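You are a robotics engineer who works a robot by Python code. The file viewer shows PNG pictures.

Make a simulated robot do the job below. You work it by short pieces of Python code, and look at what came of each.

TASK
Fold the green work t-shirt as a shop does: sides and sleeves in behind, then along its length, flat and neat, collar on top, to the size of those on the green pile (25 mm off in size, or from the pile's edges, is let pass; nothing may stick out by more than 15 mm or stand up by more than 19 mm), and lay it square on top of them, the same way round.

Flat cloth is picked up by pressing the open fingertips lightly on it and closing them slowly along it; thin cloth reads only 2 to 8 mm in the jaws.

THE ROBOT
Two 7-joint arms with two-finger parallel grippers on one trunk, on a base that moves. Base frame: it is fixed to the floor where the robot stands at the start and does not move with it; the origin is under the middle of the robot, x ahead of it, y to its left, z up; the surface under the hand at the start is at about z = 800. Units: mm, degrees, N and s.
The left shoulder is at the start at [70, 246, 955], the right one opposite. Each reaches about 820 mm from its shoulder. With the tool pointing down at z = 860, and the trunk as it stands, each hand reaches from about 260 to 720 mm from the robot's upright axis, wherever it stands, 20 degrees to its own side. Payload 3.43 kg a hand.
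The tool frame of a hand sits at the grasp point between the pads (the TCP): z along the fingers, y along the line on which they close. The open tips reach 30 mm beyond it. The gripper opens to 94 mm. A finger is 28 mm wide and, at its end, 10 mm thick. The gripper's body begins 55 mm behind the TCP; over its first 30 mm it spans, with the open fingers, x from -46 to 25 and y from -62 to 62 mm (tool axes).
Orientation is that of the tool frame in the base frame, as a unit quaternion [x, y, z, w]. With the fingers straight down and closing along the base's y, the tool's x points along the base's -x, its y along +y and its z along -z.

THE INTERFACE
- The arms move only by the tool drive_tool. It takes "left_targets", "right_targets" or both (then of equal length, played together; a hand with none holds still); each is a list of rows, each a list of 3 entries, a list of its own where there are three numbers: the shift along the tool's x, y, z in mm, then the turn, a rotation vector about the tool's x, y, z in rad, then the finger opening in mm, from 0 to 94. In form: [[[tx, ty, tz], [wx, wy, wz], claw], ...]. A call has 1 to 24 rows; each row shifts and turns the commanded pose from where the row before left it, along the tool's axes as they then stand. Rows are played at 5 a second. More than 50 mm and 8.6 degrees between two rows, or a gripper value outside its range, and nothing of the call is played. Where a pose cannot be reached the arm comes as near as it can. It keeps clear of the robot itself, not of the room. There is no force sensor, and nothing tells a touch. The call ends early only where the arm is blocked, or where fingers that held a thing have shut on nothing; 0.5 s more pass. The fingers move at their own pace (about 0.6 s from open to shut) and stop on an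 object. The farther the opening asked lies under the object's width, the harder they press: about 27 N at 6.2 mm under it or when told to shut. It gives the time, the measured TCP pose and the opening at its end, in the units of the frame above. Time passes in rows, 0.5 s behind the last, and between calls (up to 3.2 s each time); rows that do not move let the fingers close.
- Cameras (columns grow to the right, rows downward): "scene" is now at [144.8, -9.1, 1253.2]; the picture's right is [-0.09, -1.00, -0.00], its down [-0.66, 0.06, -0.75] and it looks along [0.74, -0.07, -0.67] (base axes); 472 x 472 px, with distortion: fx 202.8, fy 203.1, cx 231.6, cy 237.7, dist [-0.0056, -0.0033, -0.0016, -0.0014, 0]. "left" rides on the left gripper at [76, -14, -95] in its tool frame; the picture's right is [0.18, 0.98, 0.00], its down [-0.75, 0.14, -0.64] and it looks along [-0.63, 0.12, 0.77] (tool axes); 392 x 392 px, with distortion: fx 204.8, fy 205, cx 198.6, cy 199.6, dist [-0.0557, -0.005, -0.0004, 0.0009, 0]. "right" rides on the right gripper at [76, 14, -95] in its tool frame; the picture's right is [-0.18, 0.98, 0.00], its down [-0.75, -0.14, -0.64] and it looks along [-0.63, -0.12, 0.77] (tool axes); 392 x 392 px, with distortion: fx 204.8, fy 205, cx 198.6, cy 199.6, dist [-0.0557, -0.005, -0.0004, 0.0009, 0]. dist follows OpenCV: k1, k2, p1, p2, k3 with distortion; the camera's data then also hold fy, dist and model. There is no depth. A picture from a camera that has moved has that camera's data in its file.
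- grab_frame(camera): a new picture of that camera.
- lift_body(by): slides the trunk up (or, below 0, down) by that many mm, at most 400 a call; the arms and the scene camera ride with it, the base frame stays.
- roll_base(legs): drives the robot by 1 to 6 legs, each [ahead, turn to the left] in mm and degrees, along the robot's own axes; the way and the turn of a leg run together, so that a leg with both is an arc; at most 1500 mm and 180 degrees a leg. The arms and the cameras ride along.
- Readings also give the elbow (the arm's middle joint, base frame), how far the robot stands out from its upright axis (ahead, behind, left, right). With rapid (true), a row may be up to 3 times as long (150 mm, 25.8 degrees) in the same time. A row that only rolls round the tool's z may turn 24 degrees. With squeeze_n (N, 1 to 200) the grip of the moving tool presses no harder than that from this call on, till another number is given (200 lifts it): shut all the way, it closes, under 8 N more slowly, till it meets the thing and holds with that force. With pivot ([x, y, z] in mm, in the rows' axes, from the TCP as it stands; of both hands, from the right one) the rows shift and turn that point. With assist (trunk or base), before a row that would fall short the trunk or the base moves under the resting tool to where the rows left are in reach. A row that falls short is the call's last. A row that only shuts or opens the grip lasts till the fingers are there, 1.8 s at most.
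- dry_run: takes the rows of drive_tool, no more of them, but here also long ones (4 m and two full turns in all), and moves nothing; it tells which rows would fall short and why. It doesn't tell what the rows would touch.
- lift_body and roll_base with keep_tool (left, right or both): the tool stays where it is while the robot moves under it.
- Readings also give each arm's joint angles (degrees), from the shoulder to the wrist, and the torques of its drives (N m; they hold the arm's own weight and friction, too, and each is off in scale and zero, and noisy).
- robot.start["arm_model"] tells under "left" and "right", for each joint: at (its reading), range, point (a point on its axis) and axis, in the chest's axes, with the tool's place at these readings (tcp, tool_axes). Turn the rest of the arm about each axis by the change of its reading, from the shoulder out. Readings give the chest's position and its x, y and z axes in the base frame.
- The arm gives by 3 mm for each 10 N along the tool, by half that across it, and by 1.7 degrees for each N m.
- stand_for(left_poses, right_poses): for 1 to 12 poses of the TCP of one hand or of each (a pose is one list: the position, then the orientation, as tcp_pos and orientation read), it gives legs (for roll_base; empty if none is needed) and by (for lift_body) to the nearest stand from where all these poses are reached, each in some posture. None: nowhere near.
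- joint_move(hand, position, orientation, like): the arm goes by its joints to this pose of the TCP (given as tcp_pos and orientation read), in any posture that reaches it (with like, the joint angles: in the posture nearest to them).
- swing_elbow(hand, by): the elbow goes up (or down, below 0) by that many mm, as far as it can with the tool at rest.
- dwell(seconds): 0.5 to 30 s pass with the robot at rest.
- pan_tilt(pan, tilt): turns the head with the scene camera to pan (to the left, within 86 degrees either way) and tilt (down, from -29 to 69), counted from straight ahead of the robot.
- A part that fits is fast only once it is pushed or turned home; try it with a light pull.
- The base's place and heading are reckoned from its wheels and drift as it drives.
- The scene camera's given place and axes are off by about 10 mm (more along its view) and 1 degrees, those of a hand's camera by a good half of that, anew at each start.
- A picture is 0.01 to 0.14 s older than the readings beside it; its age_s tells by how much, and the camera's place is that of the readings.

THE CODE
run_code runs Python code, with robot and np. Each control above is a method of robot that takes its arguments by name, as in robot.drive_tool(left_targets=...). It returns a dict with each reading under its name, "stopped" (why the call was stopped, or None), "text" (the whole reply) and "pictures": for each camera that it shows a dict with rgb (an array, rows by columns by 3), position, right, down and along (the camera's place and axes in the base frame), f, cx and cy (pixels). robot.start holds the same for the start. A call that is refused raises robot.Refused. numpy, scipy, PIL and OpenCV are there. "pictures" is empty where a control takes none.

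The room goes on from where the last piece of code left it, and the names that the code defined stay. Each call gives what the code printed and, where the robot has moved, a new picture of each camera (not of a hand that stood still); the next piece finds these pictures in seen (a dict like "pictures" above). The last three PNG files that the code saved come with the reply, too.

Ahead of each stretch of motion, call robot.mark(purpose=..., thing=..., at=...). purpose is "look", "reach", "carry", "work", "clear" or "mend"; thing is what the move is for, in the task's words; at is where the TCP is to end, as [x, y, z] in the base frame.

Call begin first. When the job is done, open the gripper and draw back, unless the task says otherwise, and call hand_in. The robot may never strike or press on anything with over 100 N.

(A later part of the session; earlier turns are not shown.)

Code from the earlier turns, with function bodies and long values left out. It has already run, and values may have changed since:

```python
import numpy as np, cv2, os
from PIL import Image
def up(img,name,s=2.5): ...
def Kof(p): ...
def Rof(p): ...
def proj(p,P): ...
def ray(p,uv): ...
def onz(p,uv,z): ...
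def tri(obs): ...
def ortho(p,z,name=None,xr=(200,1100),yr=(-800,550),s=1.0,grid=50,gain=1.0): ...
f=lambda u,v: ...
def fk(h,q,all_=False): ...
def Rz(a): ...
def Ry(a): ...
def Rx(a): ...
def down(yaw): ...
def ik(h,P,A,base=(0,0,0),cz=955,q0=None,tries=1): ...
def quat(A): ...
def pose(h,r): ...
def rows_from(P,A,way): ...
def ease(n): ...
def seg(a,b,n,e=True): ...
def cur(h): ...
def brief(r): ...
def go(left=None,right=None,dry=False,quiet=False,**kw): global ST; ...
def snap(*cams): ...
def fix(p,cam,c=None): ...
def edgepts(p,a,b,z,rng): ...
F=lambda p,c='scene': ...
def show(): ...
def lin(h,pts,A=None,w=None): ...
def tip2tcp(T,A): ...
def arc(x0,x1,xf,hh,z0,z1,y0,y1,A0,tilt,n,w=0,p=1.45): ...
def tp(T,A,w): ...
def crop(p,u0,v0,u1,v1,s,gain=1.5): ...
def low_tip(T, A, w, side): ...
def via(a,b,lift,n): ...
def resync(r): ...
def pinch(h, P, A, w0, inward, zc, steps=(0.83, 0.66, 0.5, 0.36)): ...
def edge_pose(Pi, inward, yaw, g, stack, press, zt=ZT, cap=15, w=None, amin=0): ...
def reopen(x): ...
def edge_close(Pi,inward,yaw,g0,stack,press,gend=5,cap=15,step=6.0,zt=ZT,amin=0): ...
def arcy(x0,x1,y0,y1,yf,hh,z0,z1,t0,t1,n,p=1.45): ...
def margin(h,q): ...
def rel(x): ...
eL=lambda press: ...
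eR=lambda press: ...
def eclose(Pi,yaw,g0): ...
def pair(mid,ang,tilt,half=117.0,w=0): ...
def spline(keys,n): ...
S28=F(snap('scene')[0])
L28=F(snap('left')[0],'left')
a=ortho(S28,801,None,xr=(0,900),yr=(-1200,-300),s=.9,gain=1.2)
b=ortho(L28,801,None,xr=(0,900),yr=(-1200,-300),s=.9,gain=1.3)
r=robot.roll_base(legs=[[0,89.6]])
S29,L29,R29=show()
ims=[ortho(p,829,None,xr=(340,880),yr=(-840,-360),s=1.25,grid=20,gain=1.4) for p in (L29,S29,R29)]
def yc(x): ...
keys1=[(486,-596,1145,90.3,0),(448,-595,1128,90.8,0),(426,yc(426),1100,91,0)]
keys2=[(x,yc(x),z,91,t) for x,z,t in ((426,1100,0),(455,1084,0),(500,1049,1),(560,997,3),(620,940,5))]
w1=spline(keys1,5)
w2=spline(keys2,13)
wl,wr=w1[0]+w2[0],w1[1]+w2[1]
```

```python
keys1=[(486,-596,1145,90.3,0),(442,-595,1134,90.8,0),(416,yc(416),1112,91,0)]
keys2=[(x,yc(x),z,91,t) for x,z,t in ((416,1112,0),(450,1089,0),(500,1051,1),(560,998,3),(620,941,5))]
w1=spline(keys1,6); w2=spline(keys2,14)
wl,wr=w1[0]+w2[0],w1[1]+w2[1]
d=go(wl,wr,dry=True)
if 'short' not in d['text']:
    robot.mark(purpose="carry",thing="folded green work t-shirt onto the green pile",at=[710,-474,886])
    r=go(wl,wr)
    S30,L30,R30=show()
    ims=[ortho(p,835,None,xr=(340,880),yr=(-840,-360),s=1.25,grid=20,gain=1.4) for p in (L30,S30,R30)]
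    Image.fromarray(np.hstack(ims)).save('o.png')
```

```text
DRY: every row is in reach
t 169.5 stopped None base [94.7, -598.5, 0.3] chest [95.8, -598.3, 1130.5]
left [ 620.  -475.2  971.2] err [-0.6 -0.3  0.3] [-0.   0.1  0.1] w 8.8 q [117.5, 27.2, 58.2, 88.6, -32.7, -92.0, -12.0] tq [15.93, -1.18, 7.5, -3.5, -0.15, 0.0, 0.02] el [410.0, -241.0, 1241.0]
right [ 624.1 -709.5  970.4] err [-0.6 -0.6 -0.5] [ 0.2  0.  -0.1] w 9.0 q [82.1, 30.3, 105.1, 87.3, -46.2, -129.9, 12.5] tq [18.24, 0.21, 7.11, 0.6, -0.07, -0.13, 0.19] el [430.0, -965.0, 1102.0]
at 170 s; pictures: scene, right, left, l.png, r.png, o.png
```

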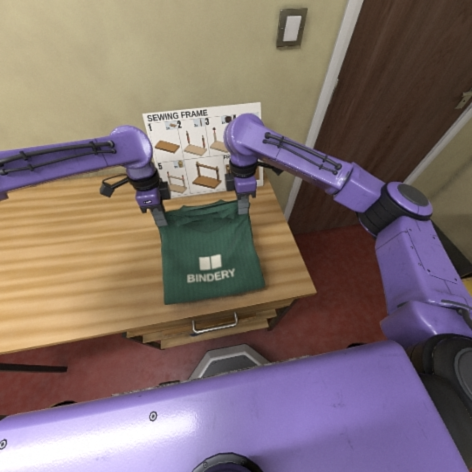

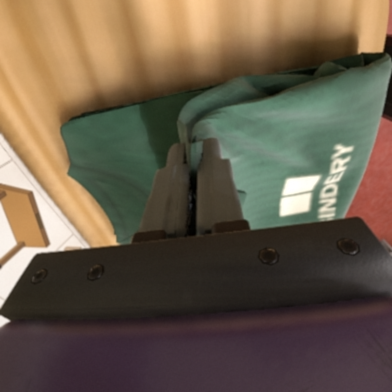

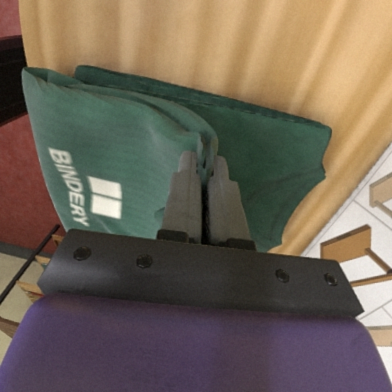

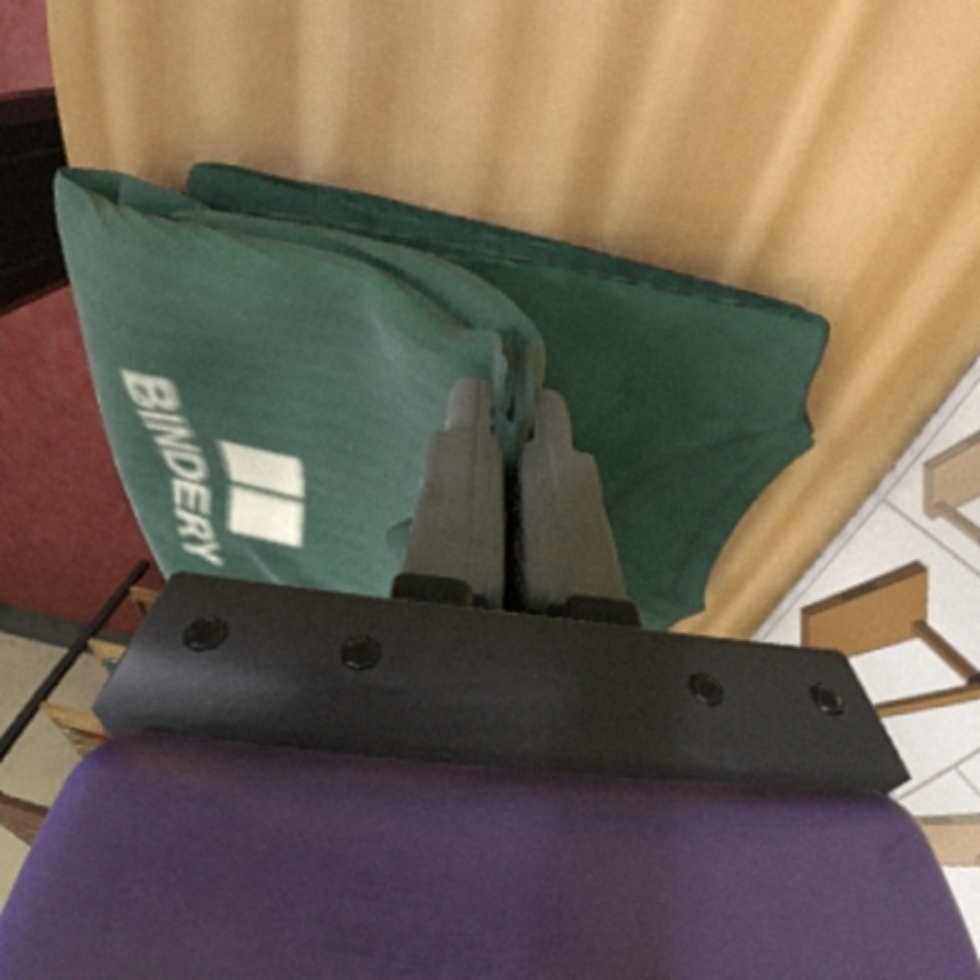

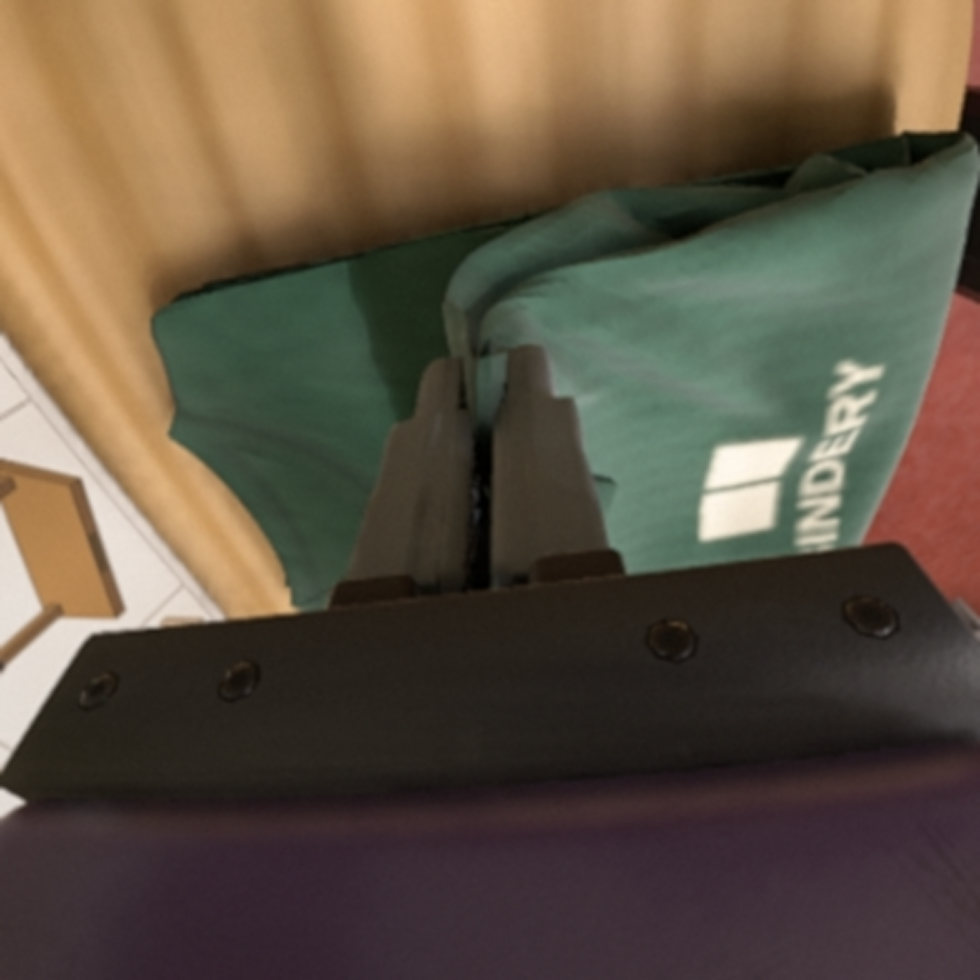

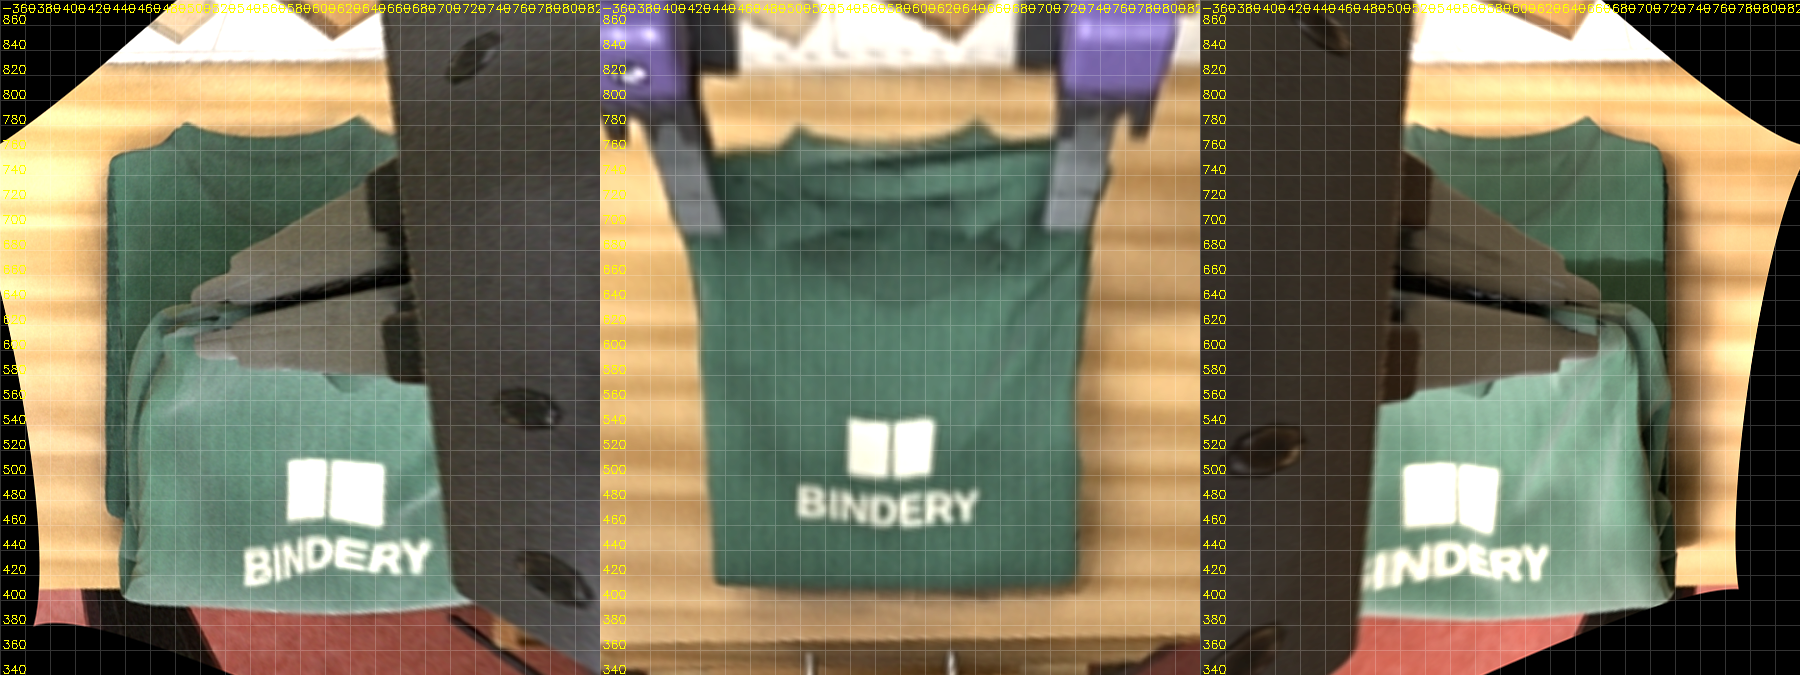

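```python
keys=[(x,yc(x)+dy,z,91,t) for x,z,t,dy in ((620,941,5,0),(660,908,6,1),(690,880,7,1.5),(706,862,8,1.5))]
wl,wr=spline(keys,9)
d=go(wl,wr,dry=True)
if 'short' not in d['text']:
    r=go(wl,wr)
    S31,L31,R31=show()
    ims=[ortho(p,840,None,xr=(340,880),yr=(-840,-360),s=1.25,grid=20,gain=1.4) for p in (L31,S31,R31)]
    Image.fromarray(np.hstack(ims)).save('o.png')
```

```text
DRY: every row is in reach
t 172.4 stopped None base [94.7, -598.5, 0.3] chest [95.3, -598.3, 1131.0]
left [ 706.8 -472.8  892.5] err [-1.3 -0.6  0.8] [-0.3 -0.3  0.1] w 9.0 q [100.3, 12.8, 57.8, 54.4, -30.3, -94.4, -27.5] tq [18.86, -0.55, 5.07, -3.43, -0.42, 0.08, 0.09] el [451.0, -311.0, 1167.0]
right [ 711.4 -706.6  892.4] err [-0.8 -0.4  0.7] [ 0.1  0.1 -0.1] w 9.0 q [77.0, 12.6, 107.1, 50.3, -61.3, -123.0, -12.1] tq [21.15, -0.32, 5.01, 1.24, -0.2, -0.26, 0.15] el [450.0, -879.0, 1075.0]
at 174 s; pictures: scene, right, left, l.png, r.png, o.png
```

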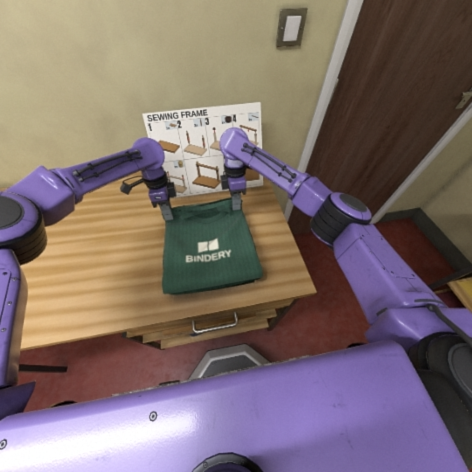

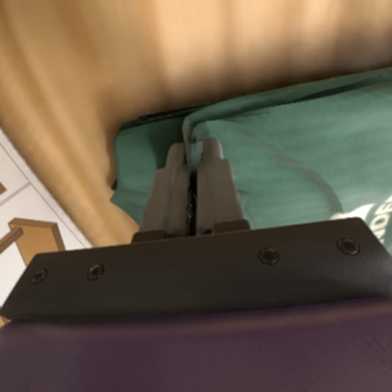

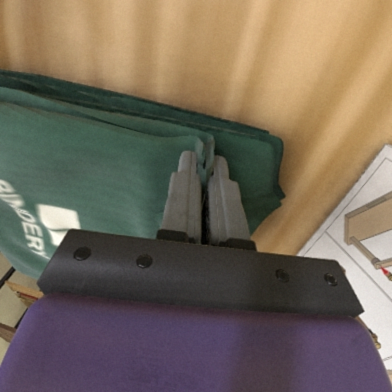

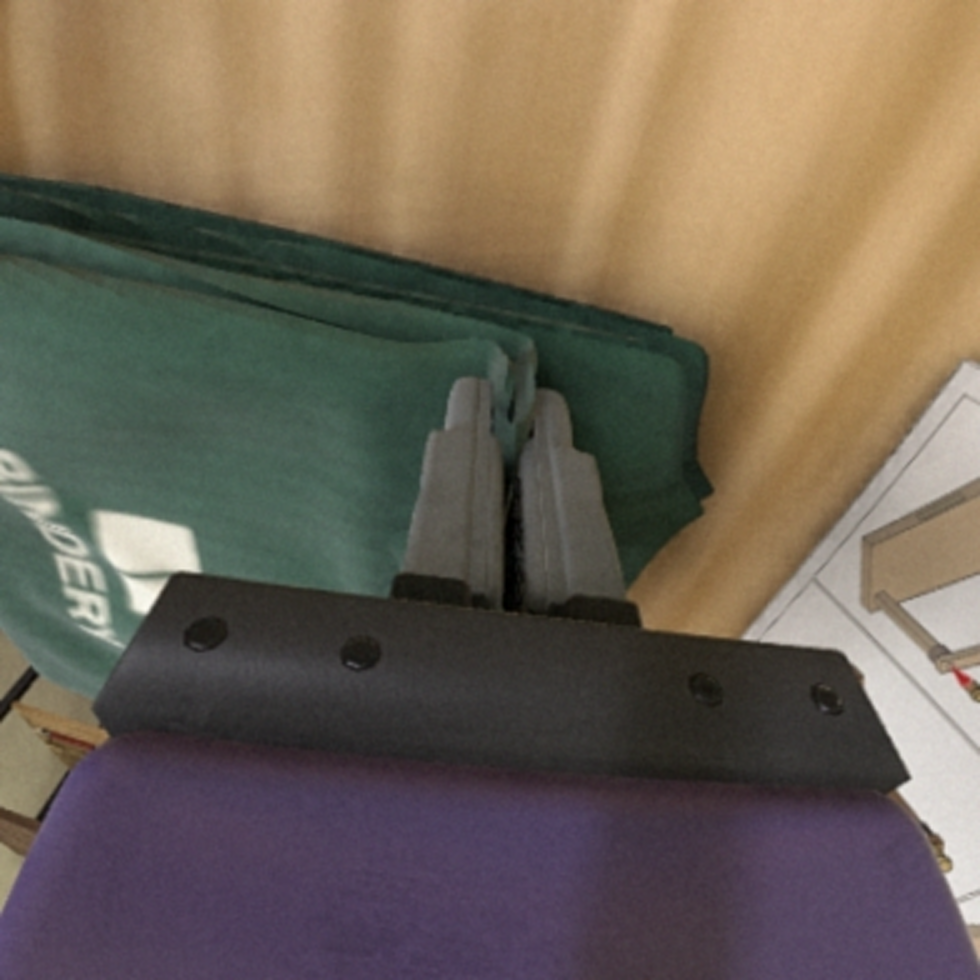

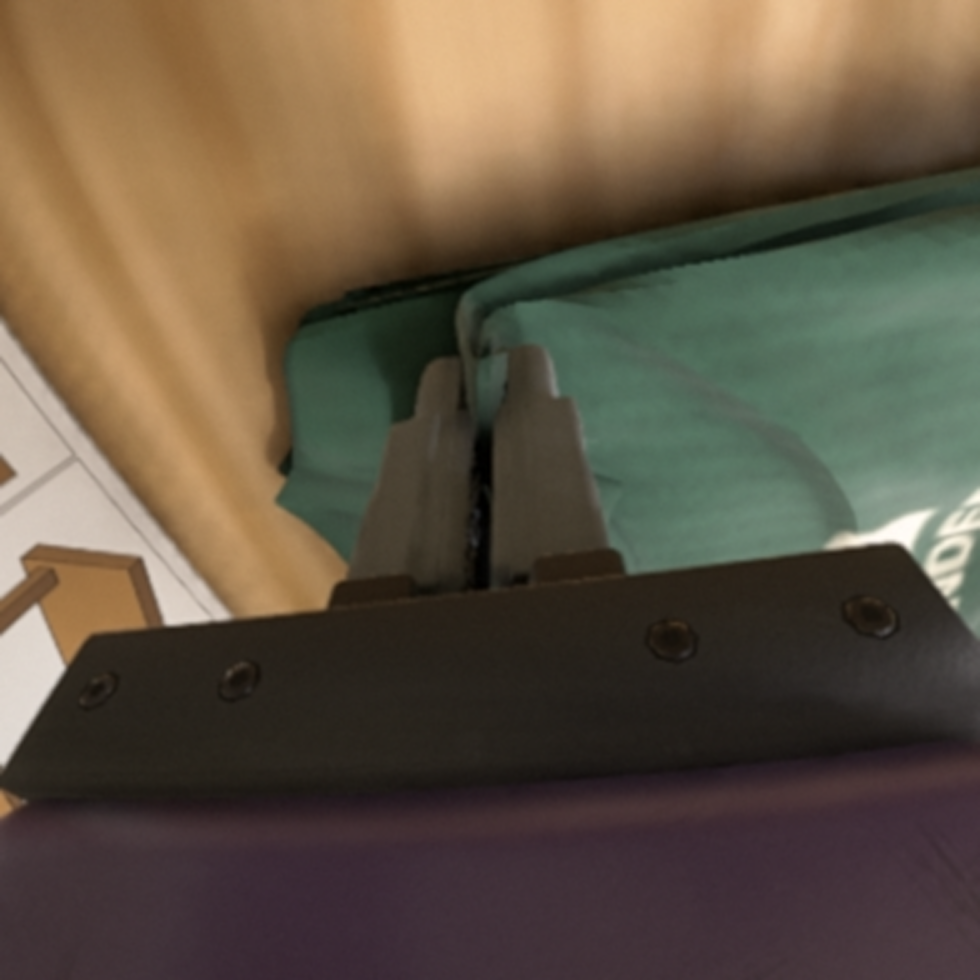

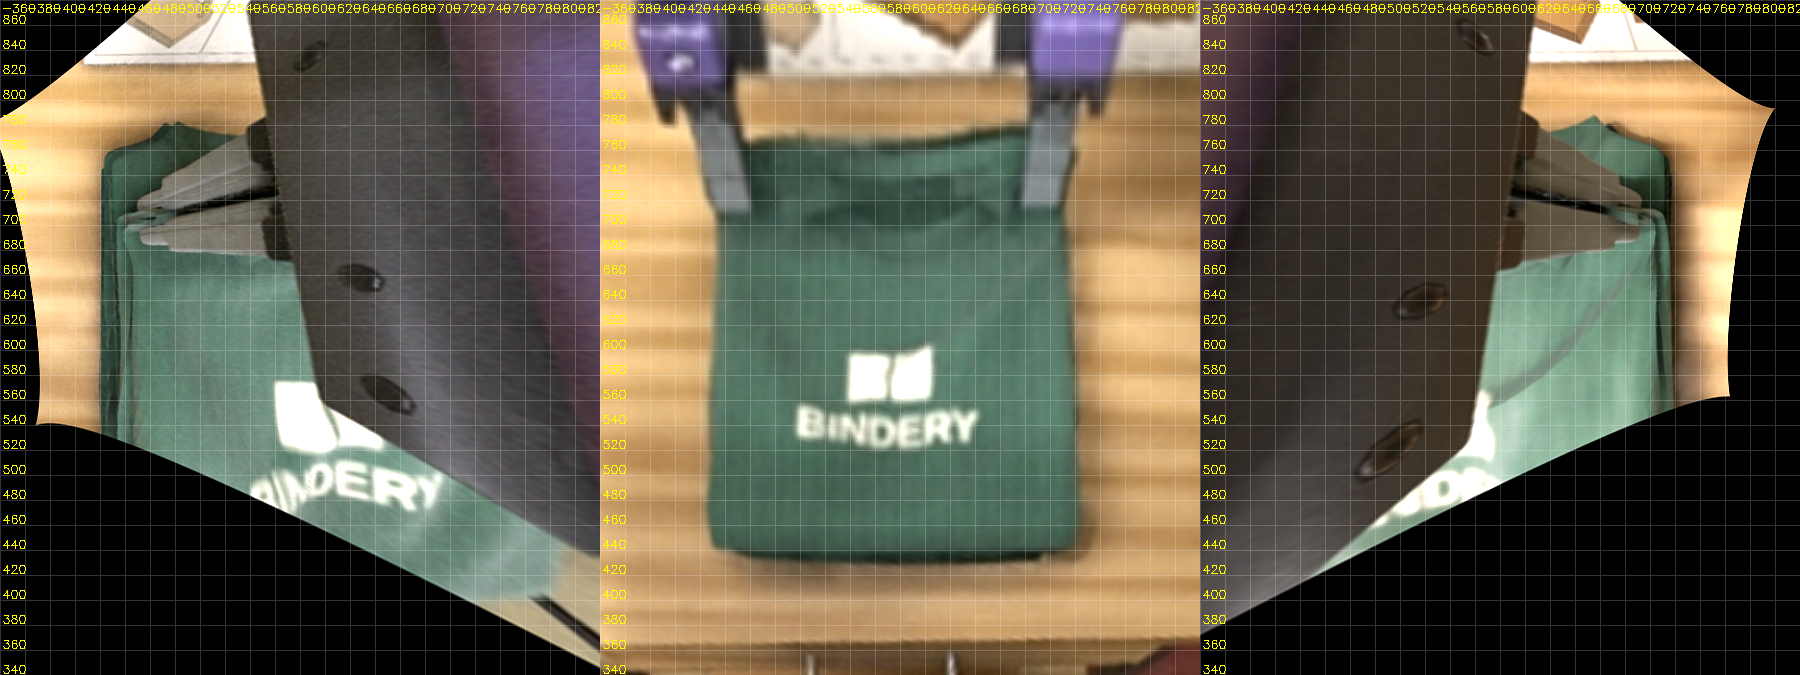

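```python
robot.mark(purpose="work",thing="smooth the collar end of the green work t-shirt on the pile",at=[760,-470,930])
def rel2(h):
    sg=1 if h=='left' else -1; B=Rz(91)@down(-180 if h=='left' else 0)
    y=yc(706)+1.5+117*sg; dx=-2*sg
    tl=lambda t:Ry(t)@B
    w=[tp((706+dx,y,860),tl(6),30),tp((705+dx,y,858),tl(3),56),tp((704+dx,y,852),tl(0),68)]
    for x,z,t,o in ((679,849.5,-1,64),(691,849,-2.5,60),(703,849,-4,56),(715,848.5,-6,52),(727,848,-7.5,48),(739,847.5,-9,44),(751,847,-10.5,42),(763,846.5,-12,40),(774,847,-13,40),(778,862,-13,40)):
        w.append(low_tip((x+dx,y,z),tl(t),o,(-1,0,0)))
    w+=seg(w[-1],((715,y+sg*35,965),tl(-3),60),5)
    return w
wl,wr=rel2('left'),rel2('right')
d=go(wl,wr,dry=True)
if 'short' not in d['text']:
    r=go(wl,wr)
    S32,L32,R32=show()
    ims=[ortho(p,848,None,xr=(340,880),yr=(-840,-360),s=1.25,grid=20,gain=1.4) for p in (L32,S32,R32)]
    Image.fromarray(np.hstack(ims)).save('o.png')
```

```text
DRY: every row is in reach
t 180.7 stopped None base [94.7, -598.5, 0.3] chest [96.0, -598.3, 1130.7]
left [ 715.3 -437.9  965.7] err [ 0.3 -0.7  0.7] [-0.1 -0.2 -0. ] w 60.5 q [111.6, 23.2, 58.1, 69.4, -38.6, -88.7, -25.3] tq [17.16, -1.9, 6.82, -3.85, -0.27, 0.05, 0.03] el [427.0, -260.0, 1218.0]
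right [ 714.7 -741.6  965.4] err [-0.3 -0.4  0.4] [-0.   0.  -0.2] w 60.2 q [79.6, 24.4, 111.4, 69.1, -63.7, -124.5, -6.1] tq [20.33, -0.17, 5.95, 1.08, -0.15, 0.03, 0.21] el [440.0, -938.0, 1092.0]
at 181 s; pictures: scene, right, left, l.png, r.png, o.png
```

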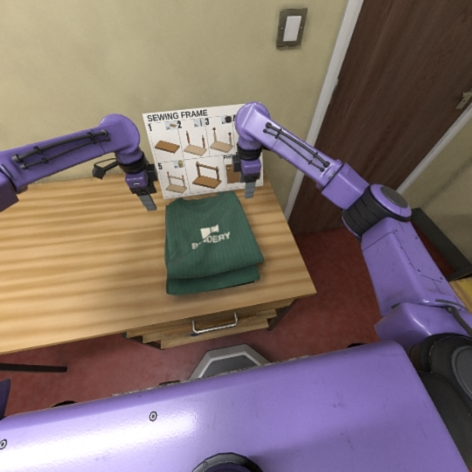

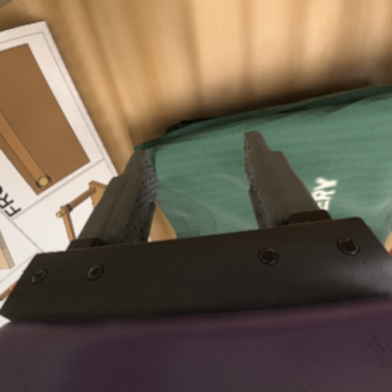

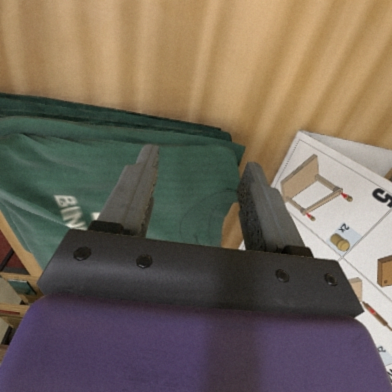

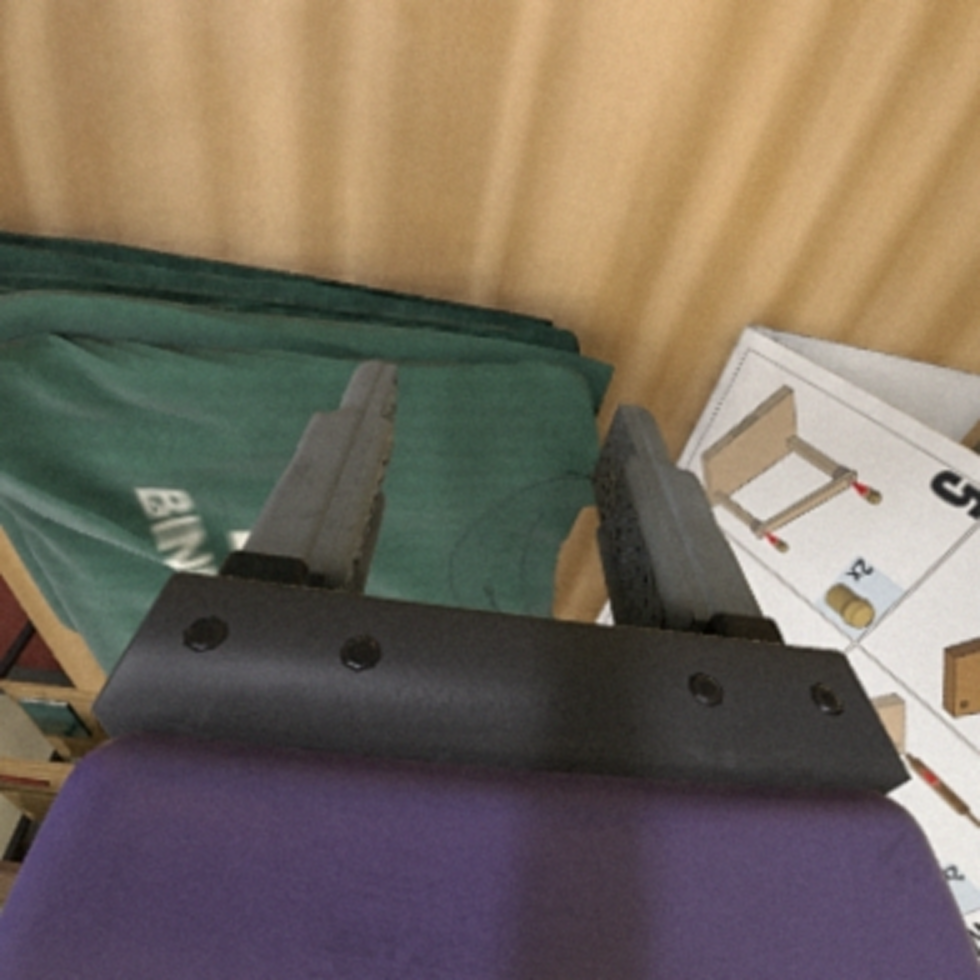

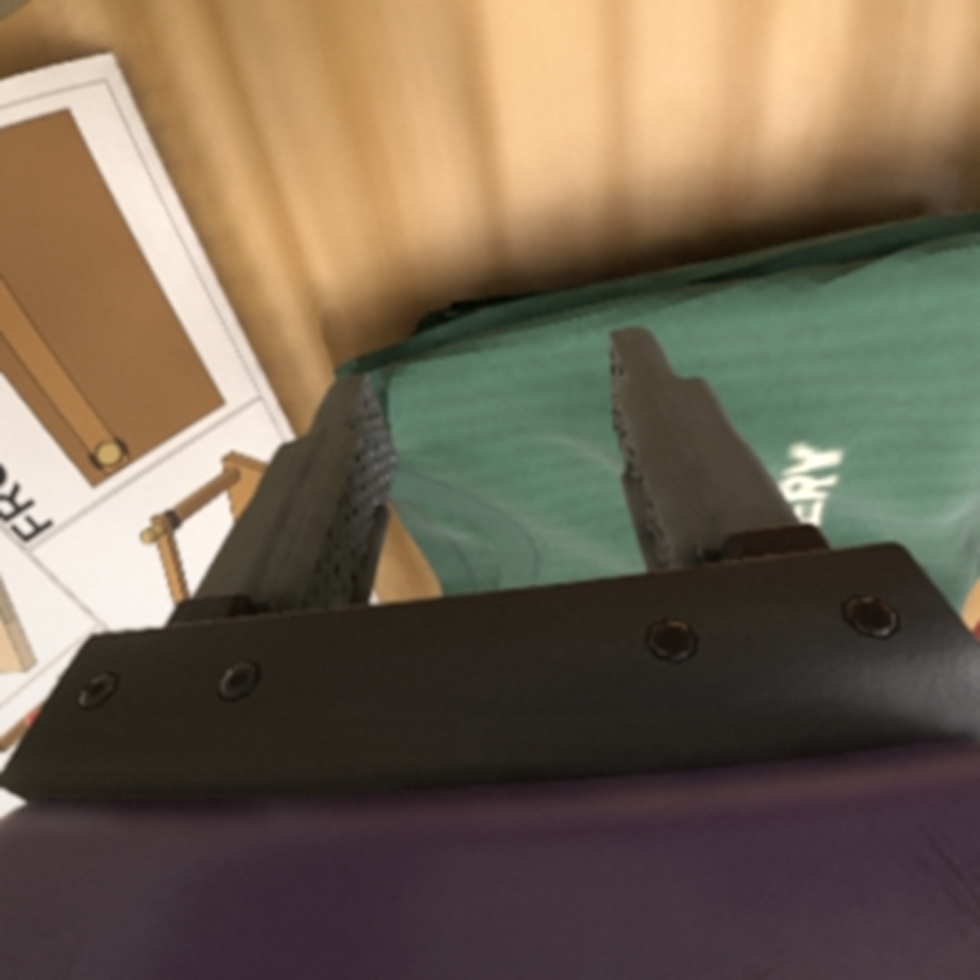

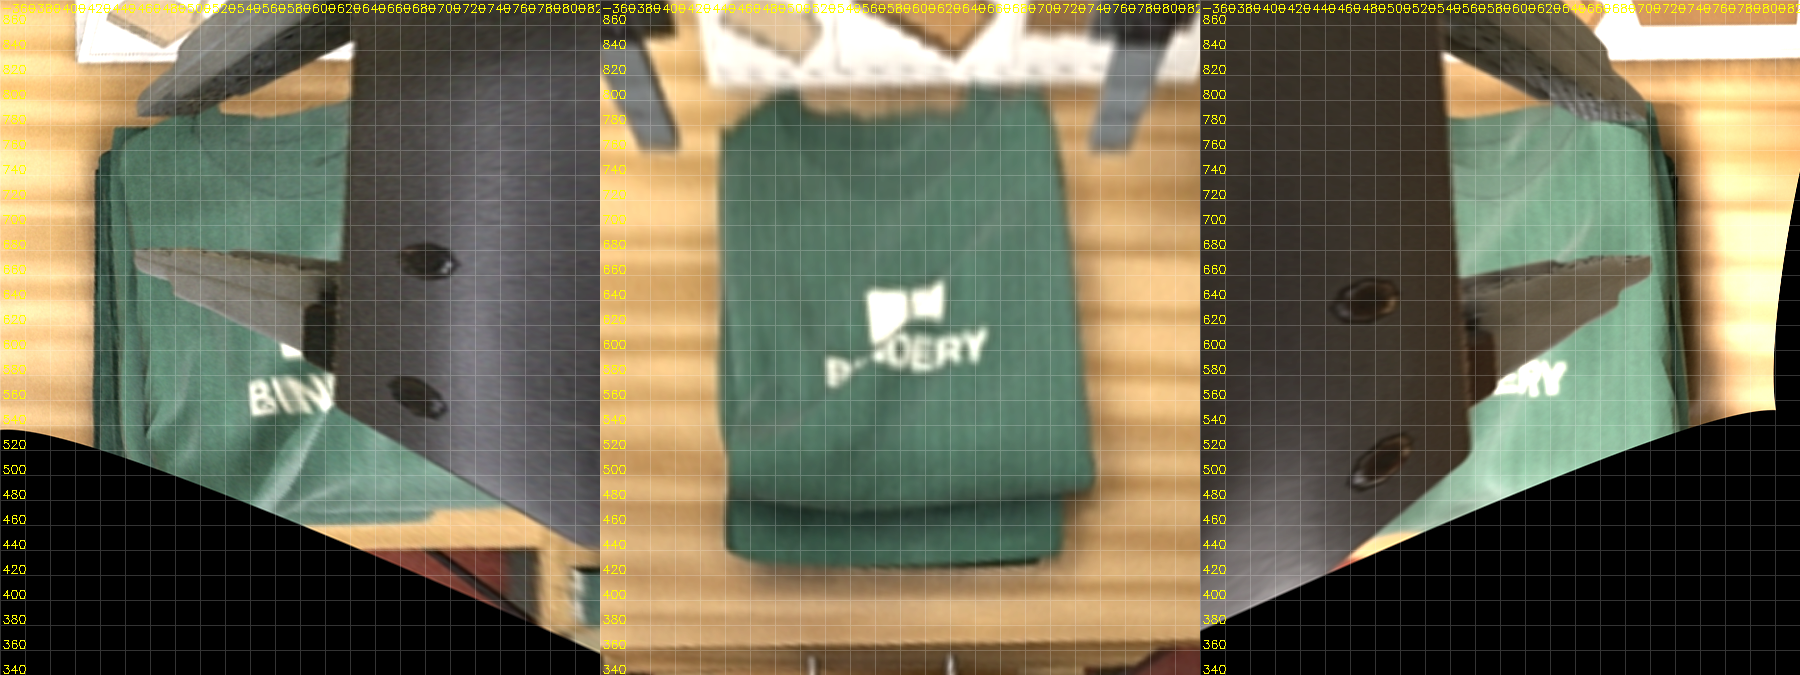

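```python
Image.fromarray(crop(S32,150,175,280,305,8,1.7)).save('s.png')
Image.fromarray(crop(L32,0,80,260,280,4.5,1.6)).save('l.png')
Image.fromarray(crop(S31,150,175,280,305,8,1.7)).save('r.png')
print('B top-left',tri([(S32,(191.5,243.5)),(L32,f(136,488))]))
print('Y',tri([(S32,(229.5,232.5)),(R32,f(795,445))]))
print('hem corner L',onz(L32,[f(613,367)],835),'hem corner R',onz(R32,[f(335,371)],835))
```

```text
B top-left (array([ 569.15018891, -540.9592072 ,  875.16765358]), [array([-1.1,  1.3]), array([2.9, 3.6])])
Y (array([ 598.85028815, -667.02956976,  868.0299199 ]), [array([-0.1, -0.1]), array([ 0.2, -0.3])])
hem corner L [[ 782.96331617 -457.37036391  835.        ]] hem corner R [[ 804.59443982 -714.10915531  835.        ]]
at 181 s; pictures: s.png, l.png, r.png
```

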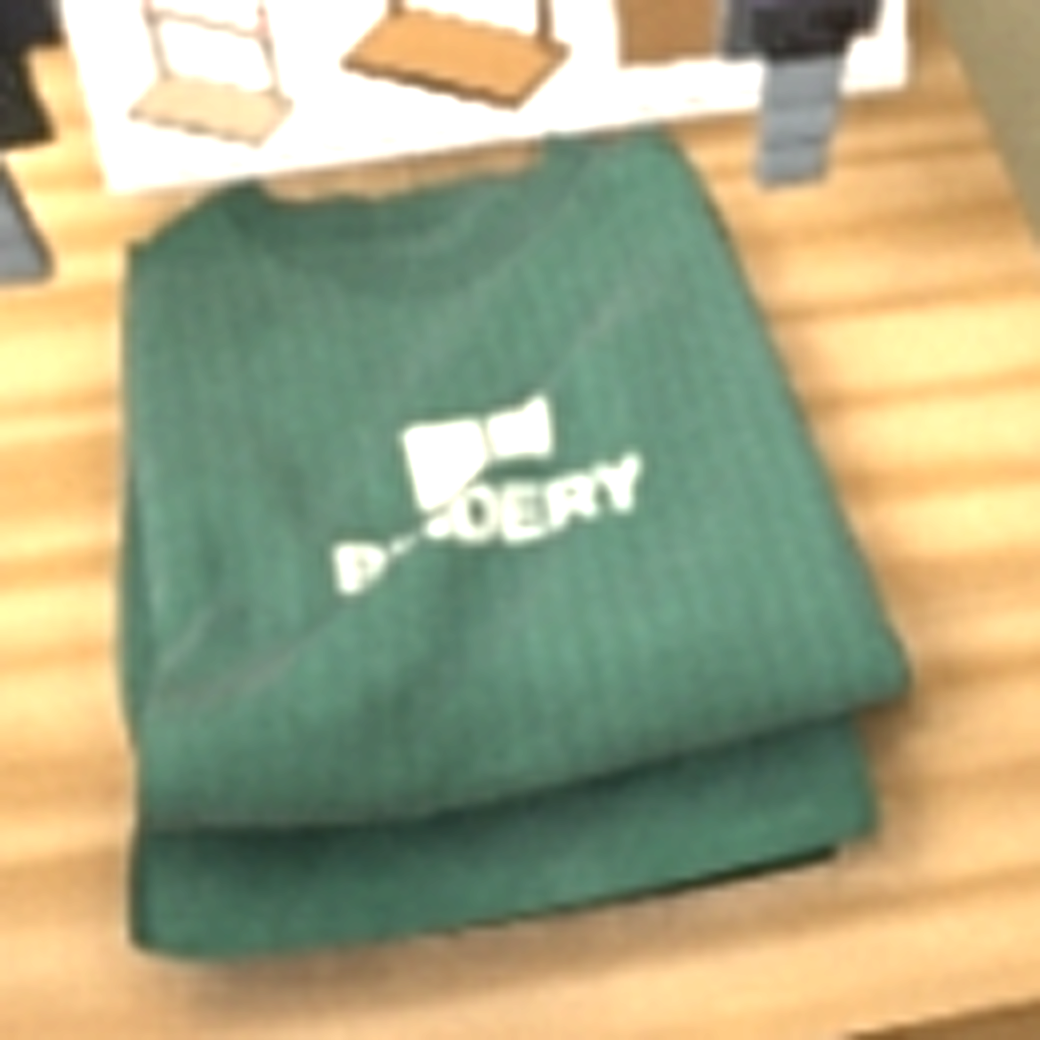

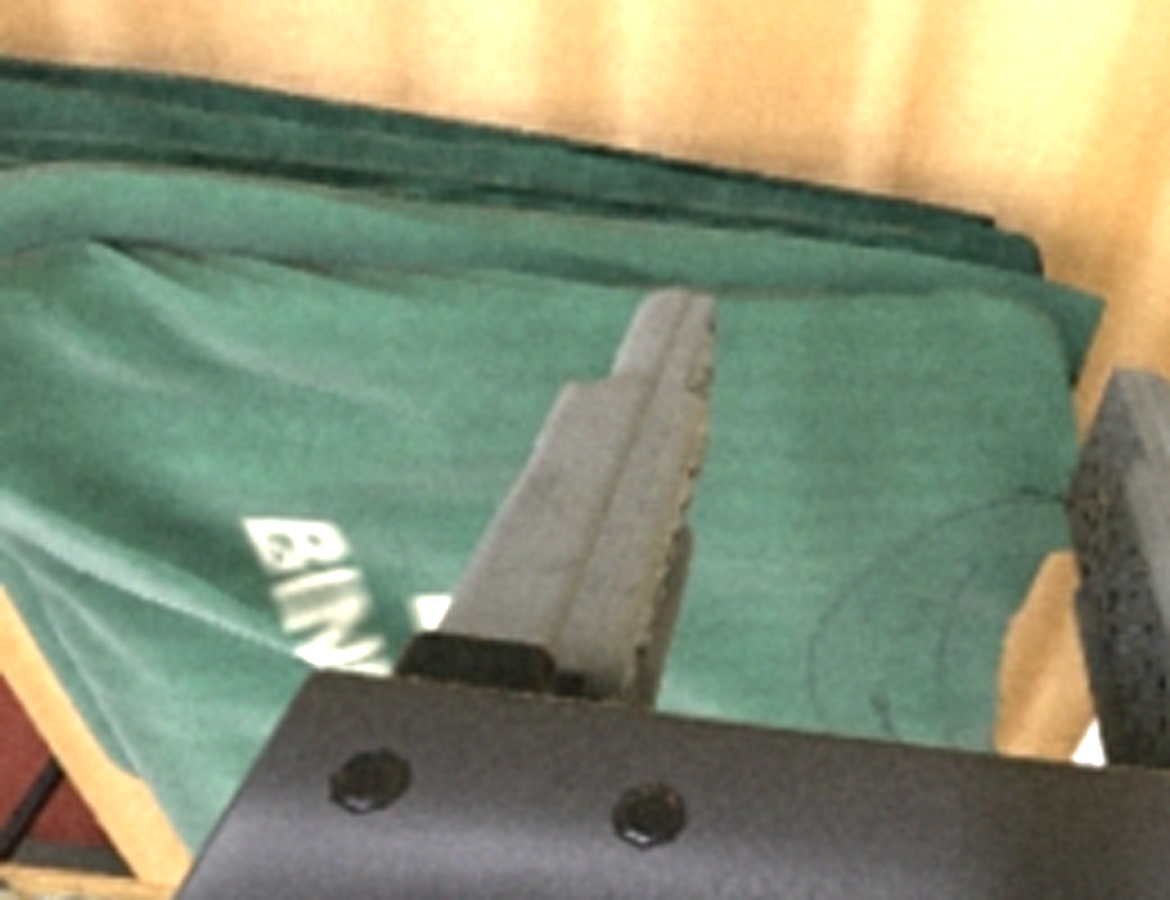

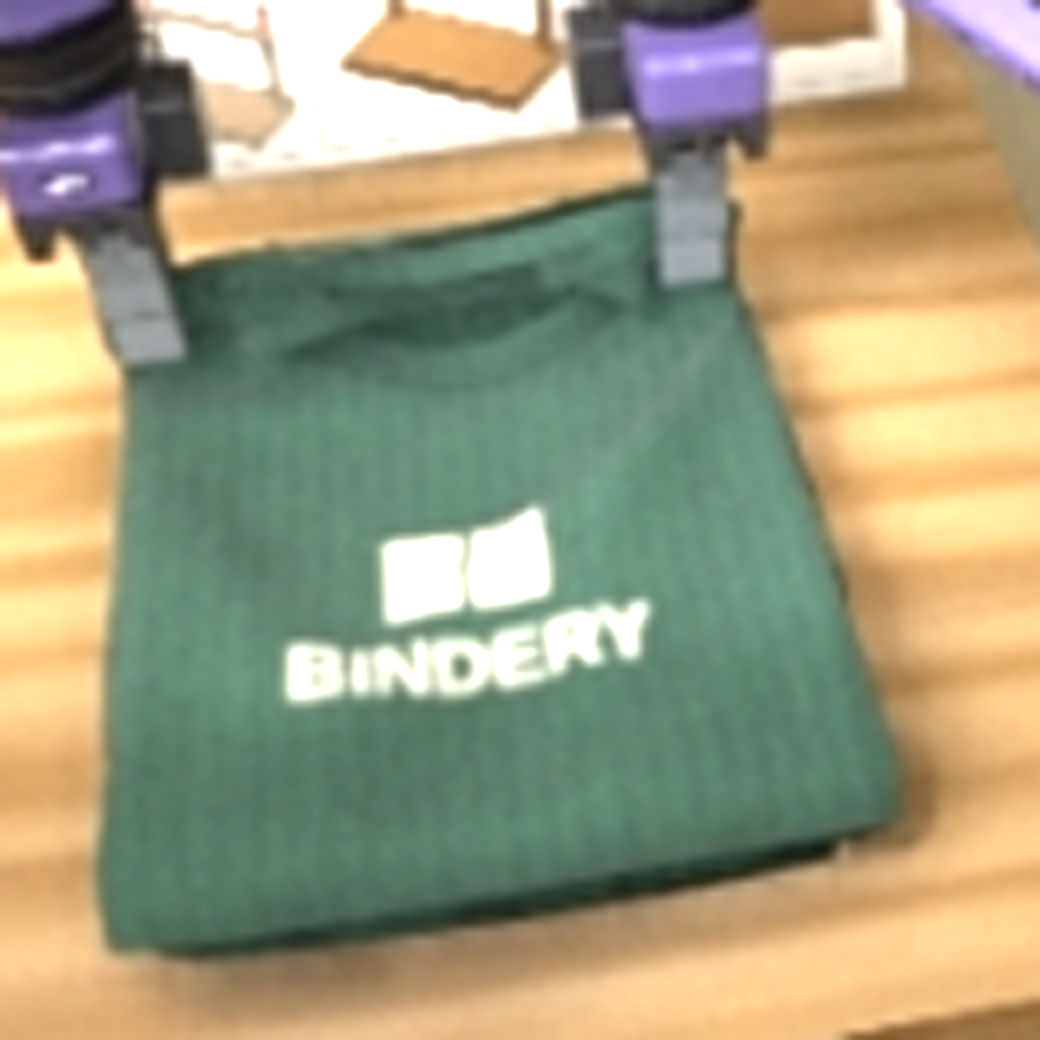

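```python
print('before release: book TL',tri([(S31,(197.6,242.7)),(L31,f(92,511))]))
robot.mark(purpose="mend",thing="green work t-shirt on the pile",at=[520,-420,1060])
wl=seg(cur('left'),((620,-430,1070),down(-90),94),5); wr=seg(cur('right'),((620,-760,1070),down(90),94),5)
r=go(wl,wr,quiet=True)
La,Ra=F(snap('left')[0],'left'),F(snap('right')[0],'right')
wl=seg(cur('left'),((520,-440,1050),down(-90),94),4); wr=seg(cur('right'),((520,-750,1050),down(90),94),4)
r=go(wl,wr)
S33,L33,R33=show()
ims=[ortho(p,860,None,xr=(400,860),yr=(-790,-400),s=1.5,grid=20,gain=1.5) for p in (La,S33,Ra,L33,S33,R33)]
Image.fromarray(np.vstack([np.hstack(ims[:3]),np.hstack(ims[3:])])).save('o.png')
```

```text
before release: book TL (array([ 565.73934169, -555.34733826,  873.69633062]), [array([-2.3,  2.5]), array([5.8, 9.7])])
t 183.7 stopped None base [94.7, -598.5, 0.3] chest [96.3, -598.4, 1131.2]
left [ 519.6 -441.  1049.9] err [-0.4 -1.  -0.1] [ 0.1 -0.2 -0. ] w 94.0 q [137.3, 44.0, 57.1, 116.6, -31.1, -95.1, -1.6] tq [10.9, -3.63, 7.17, -4.24, -0.03, -0.06, -0.12] el [329.0, -168.0, 1286.0]
right [ 520.1 -750.4 1049.9] err [ 0.1 -0.4 -0.1] [ 0.1 -0.2  0. ] w 94.0 q [93.8, 48.9, 104.4, 116.6, -32.2, -131.2, 27.2] tq [14.92, -0.43, 6.64, -2.26, 0.01, -0.18, 0.22] el [379.0, -1043.0, 1153.0]
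at 184 s; pictures: scene, right, left, l.png, r.png, o.png
```

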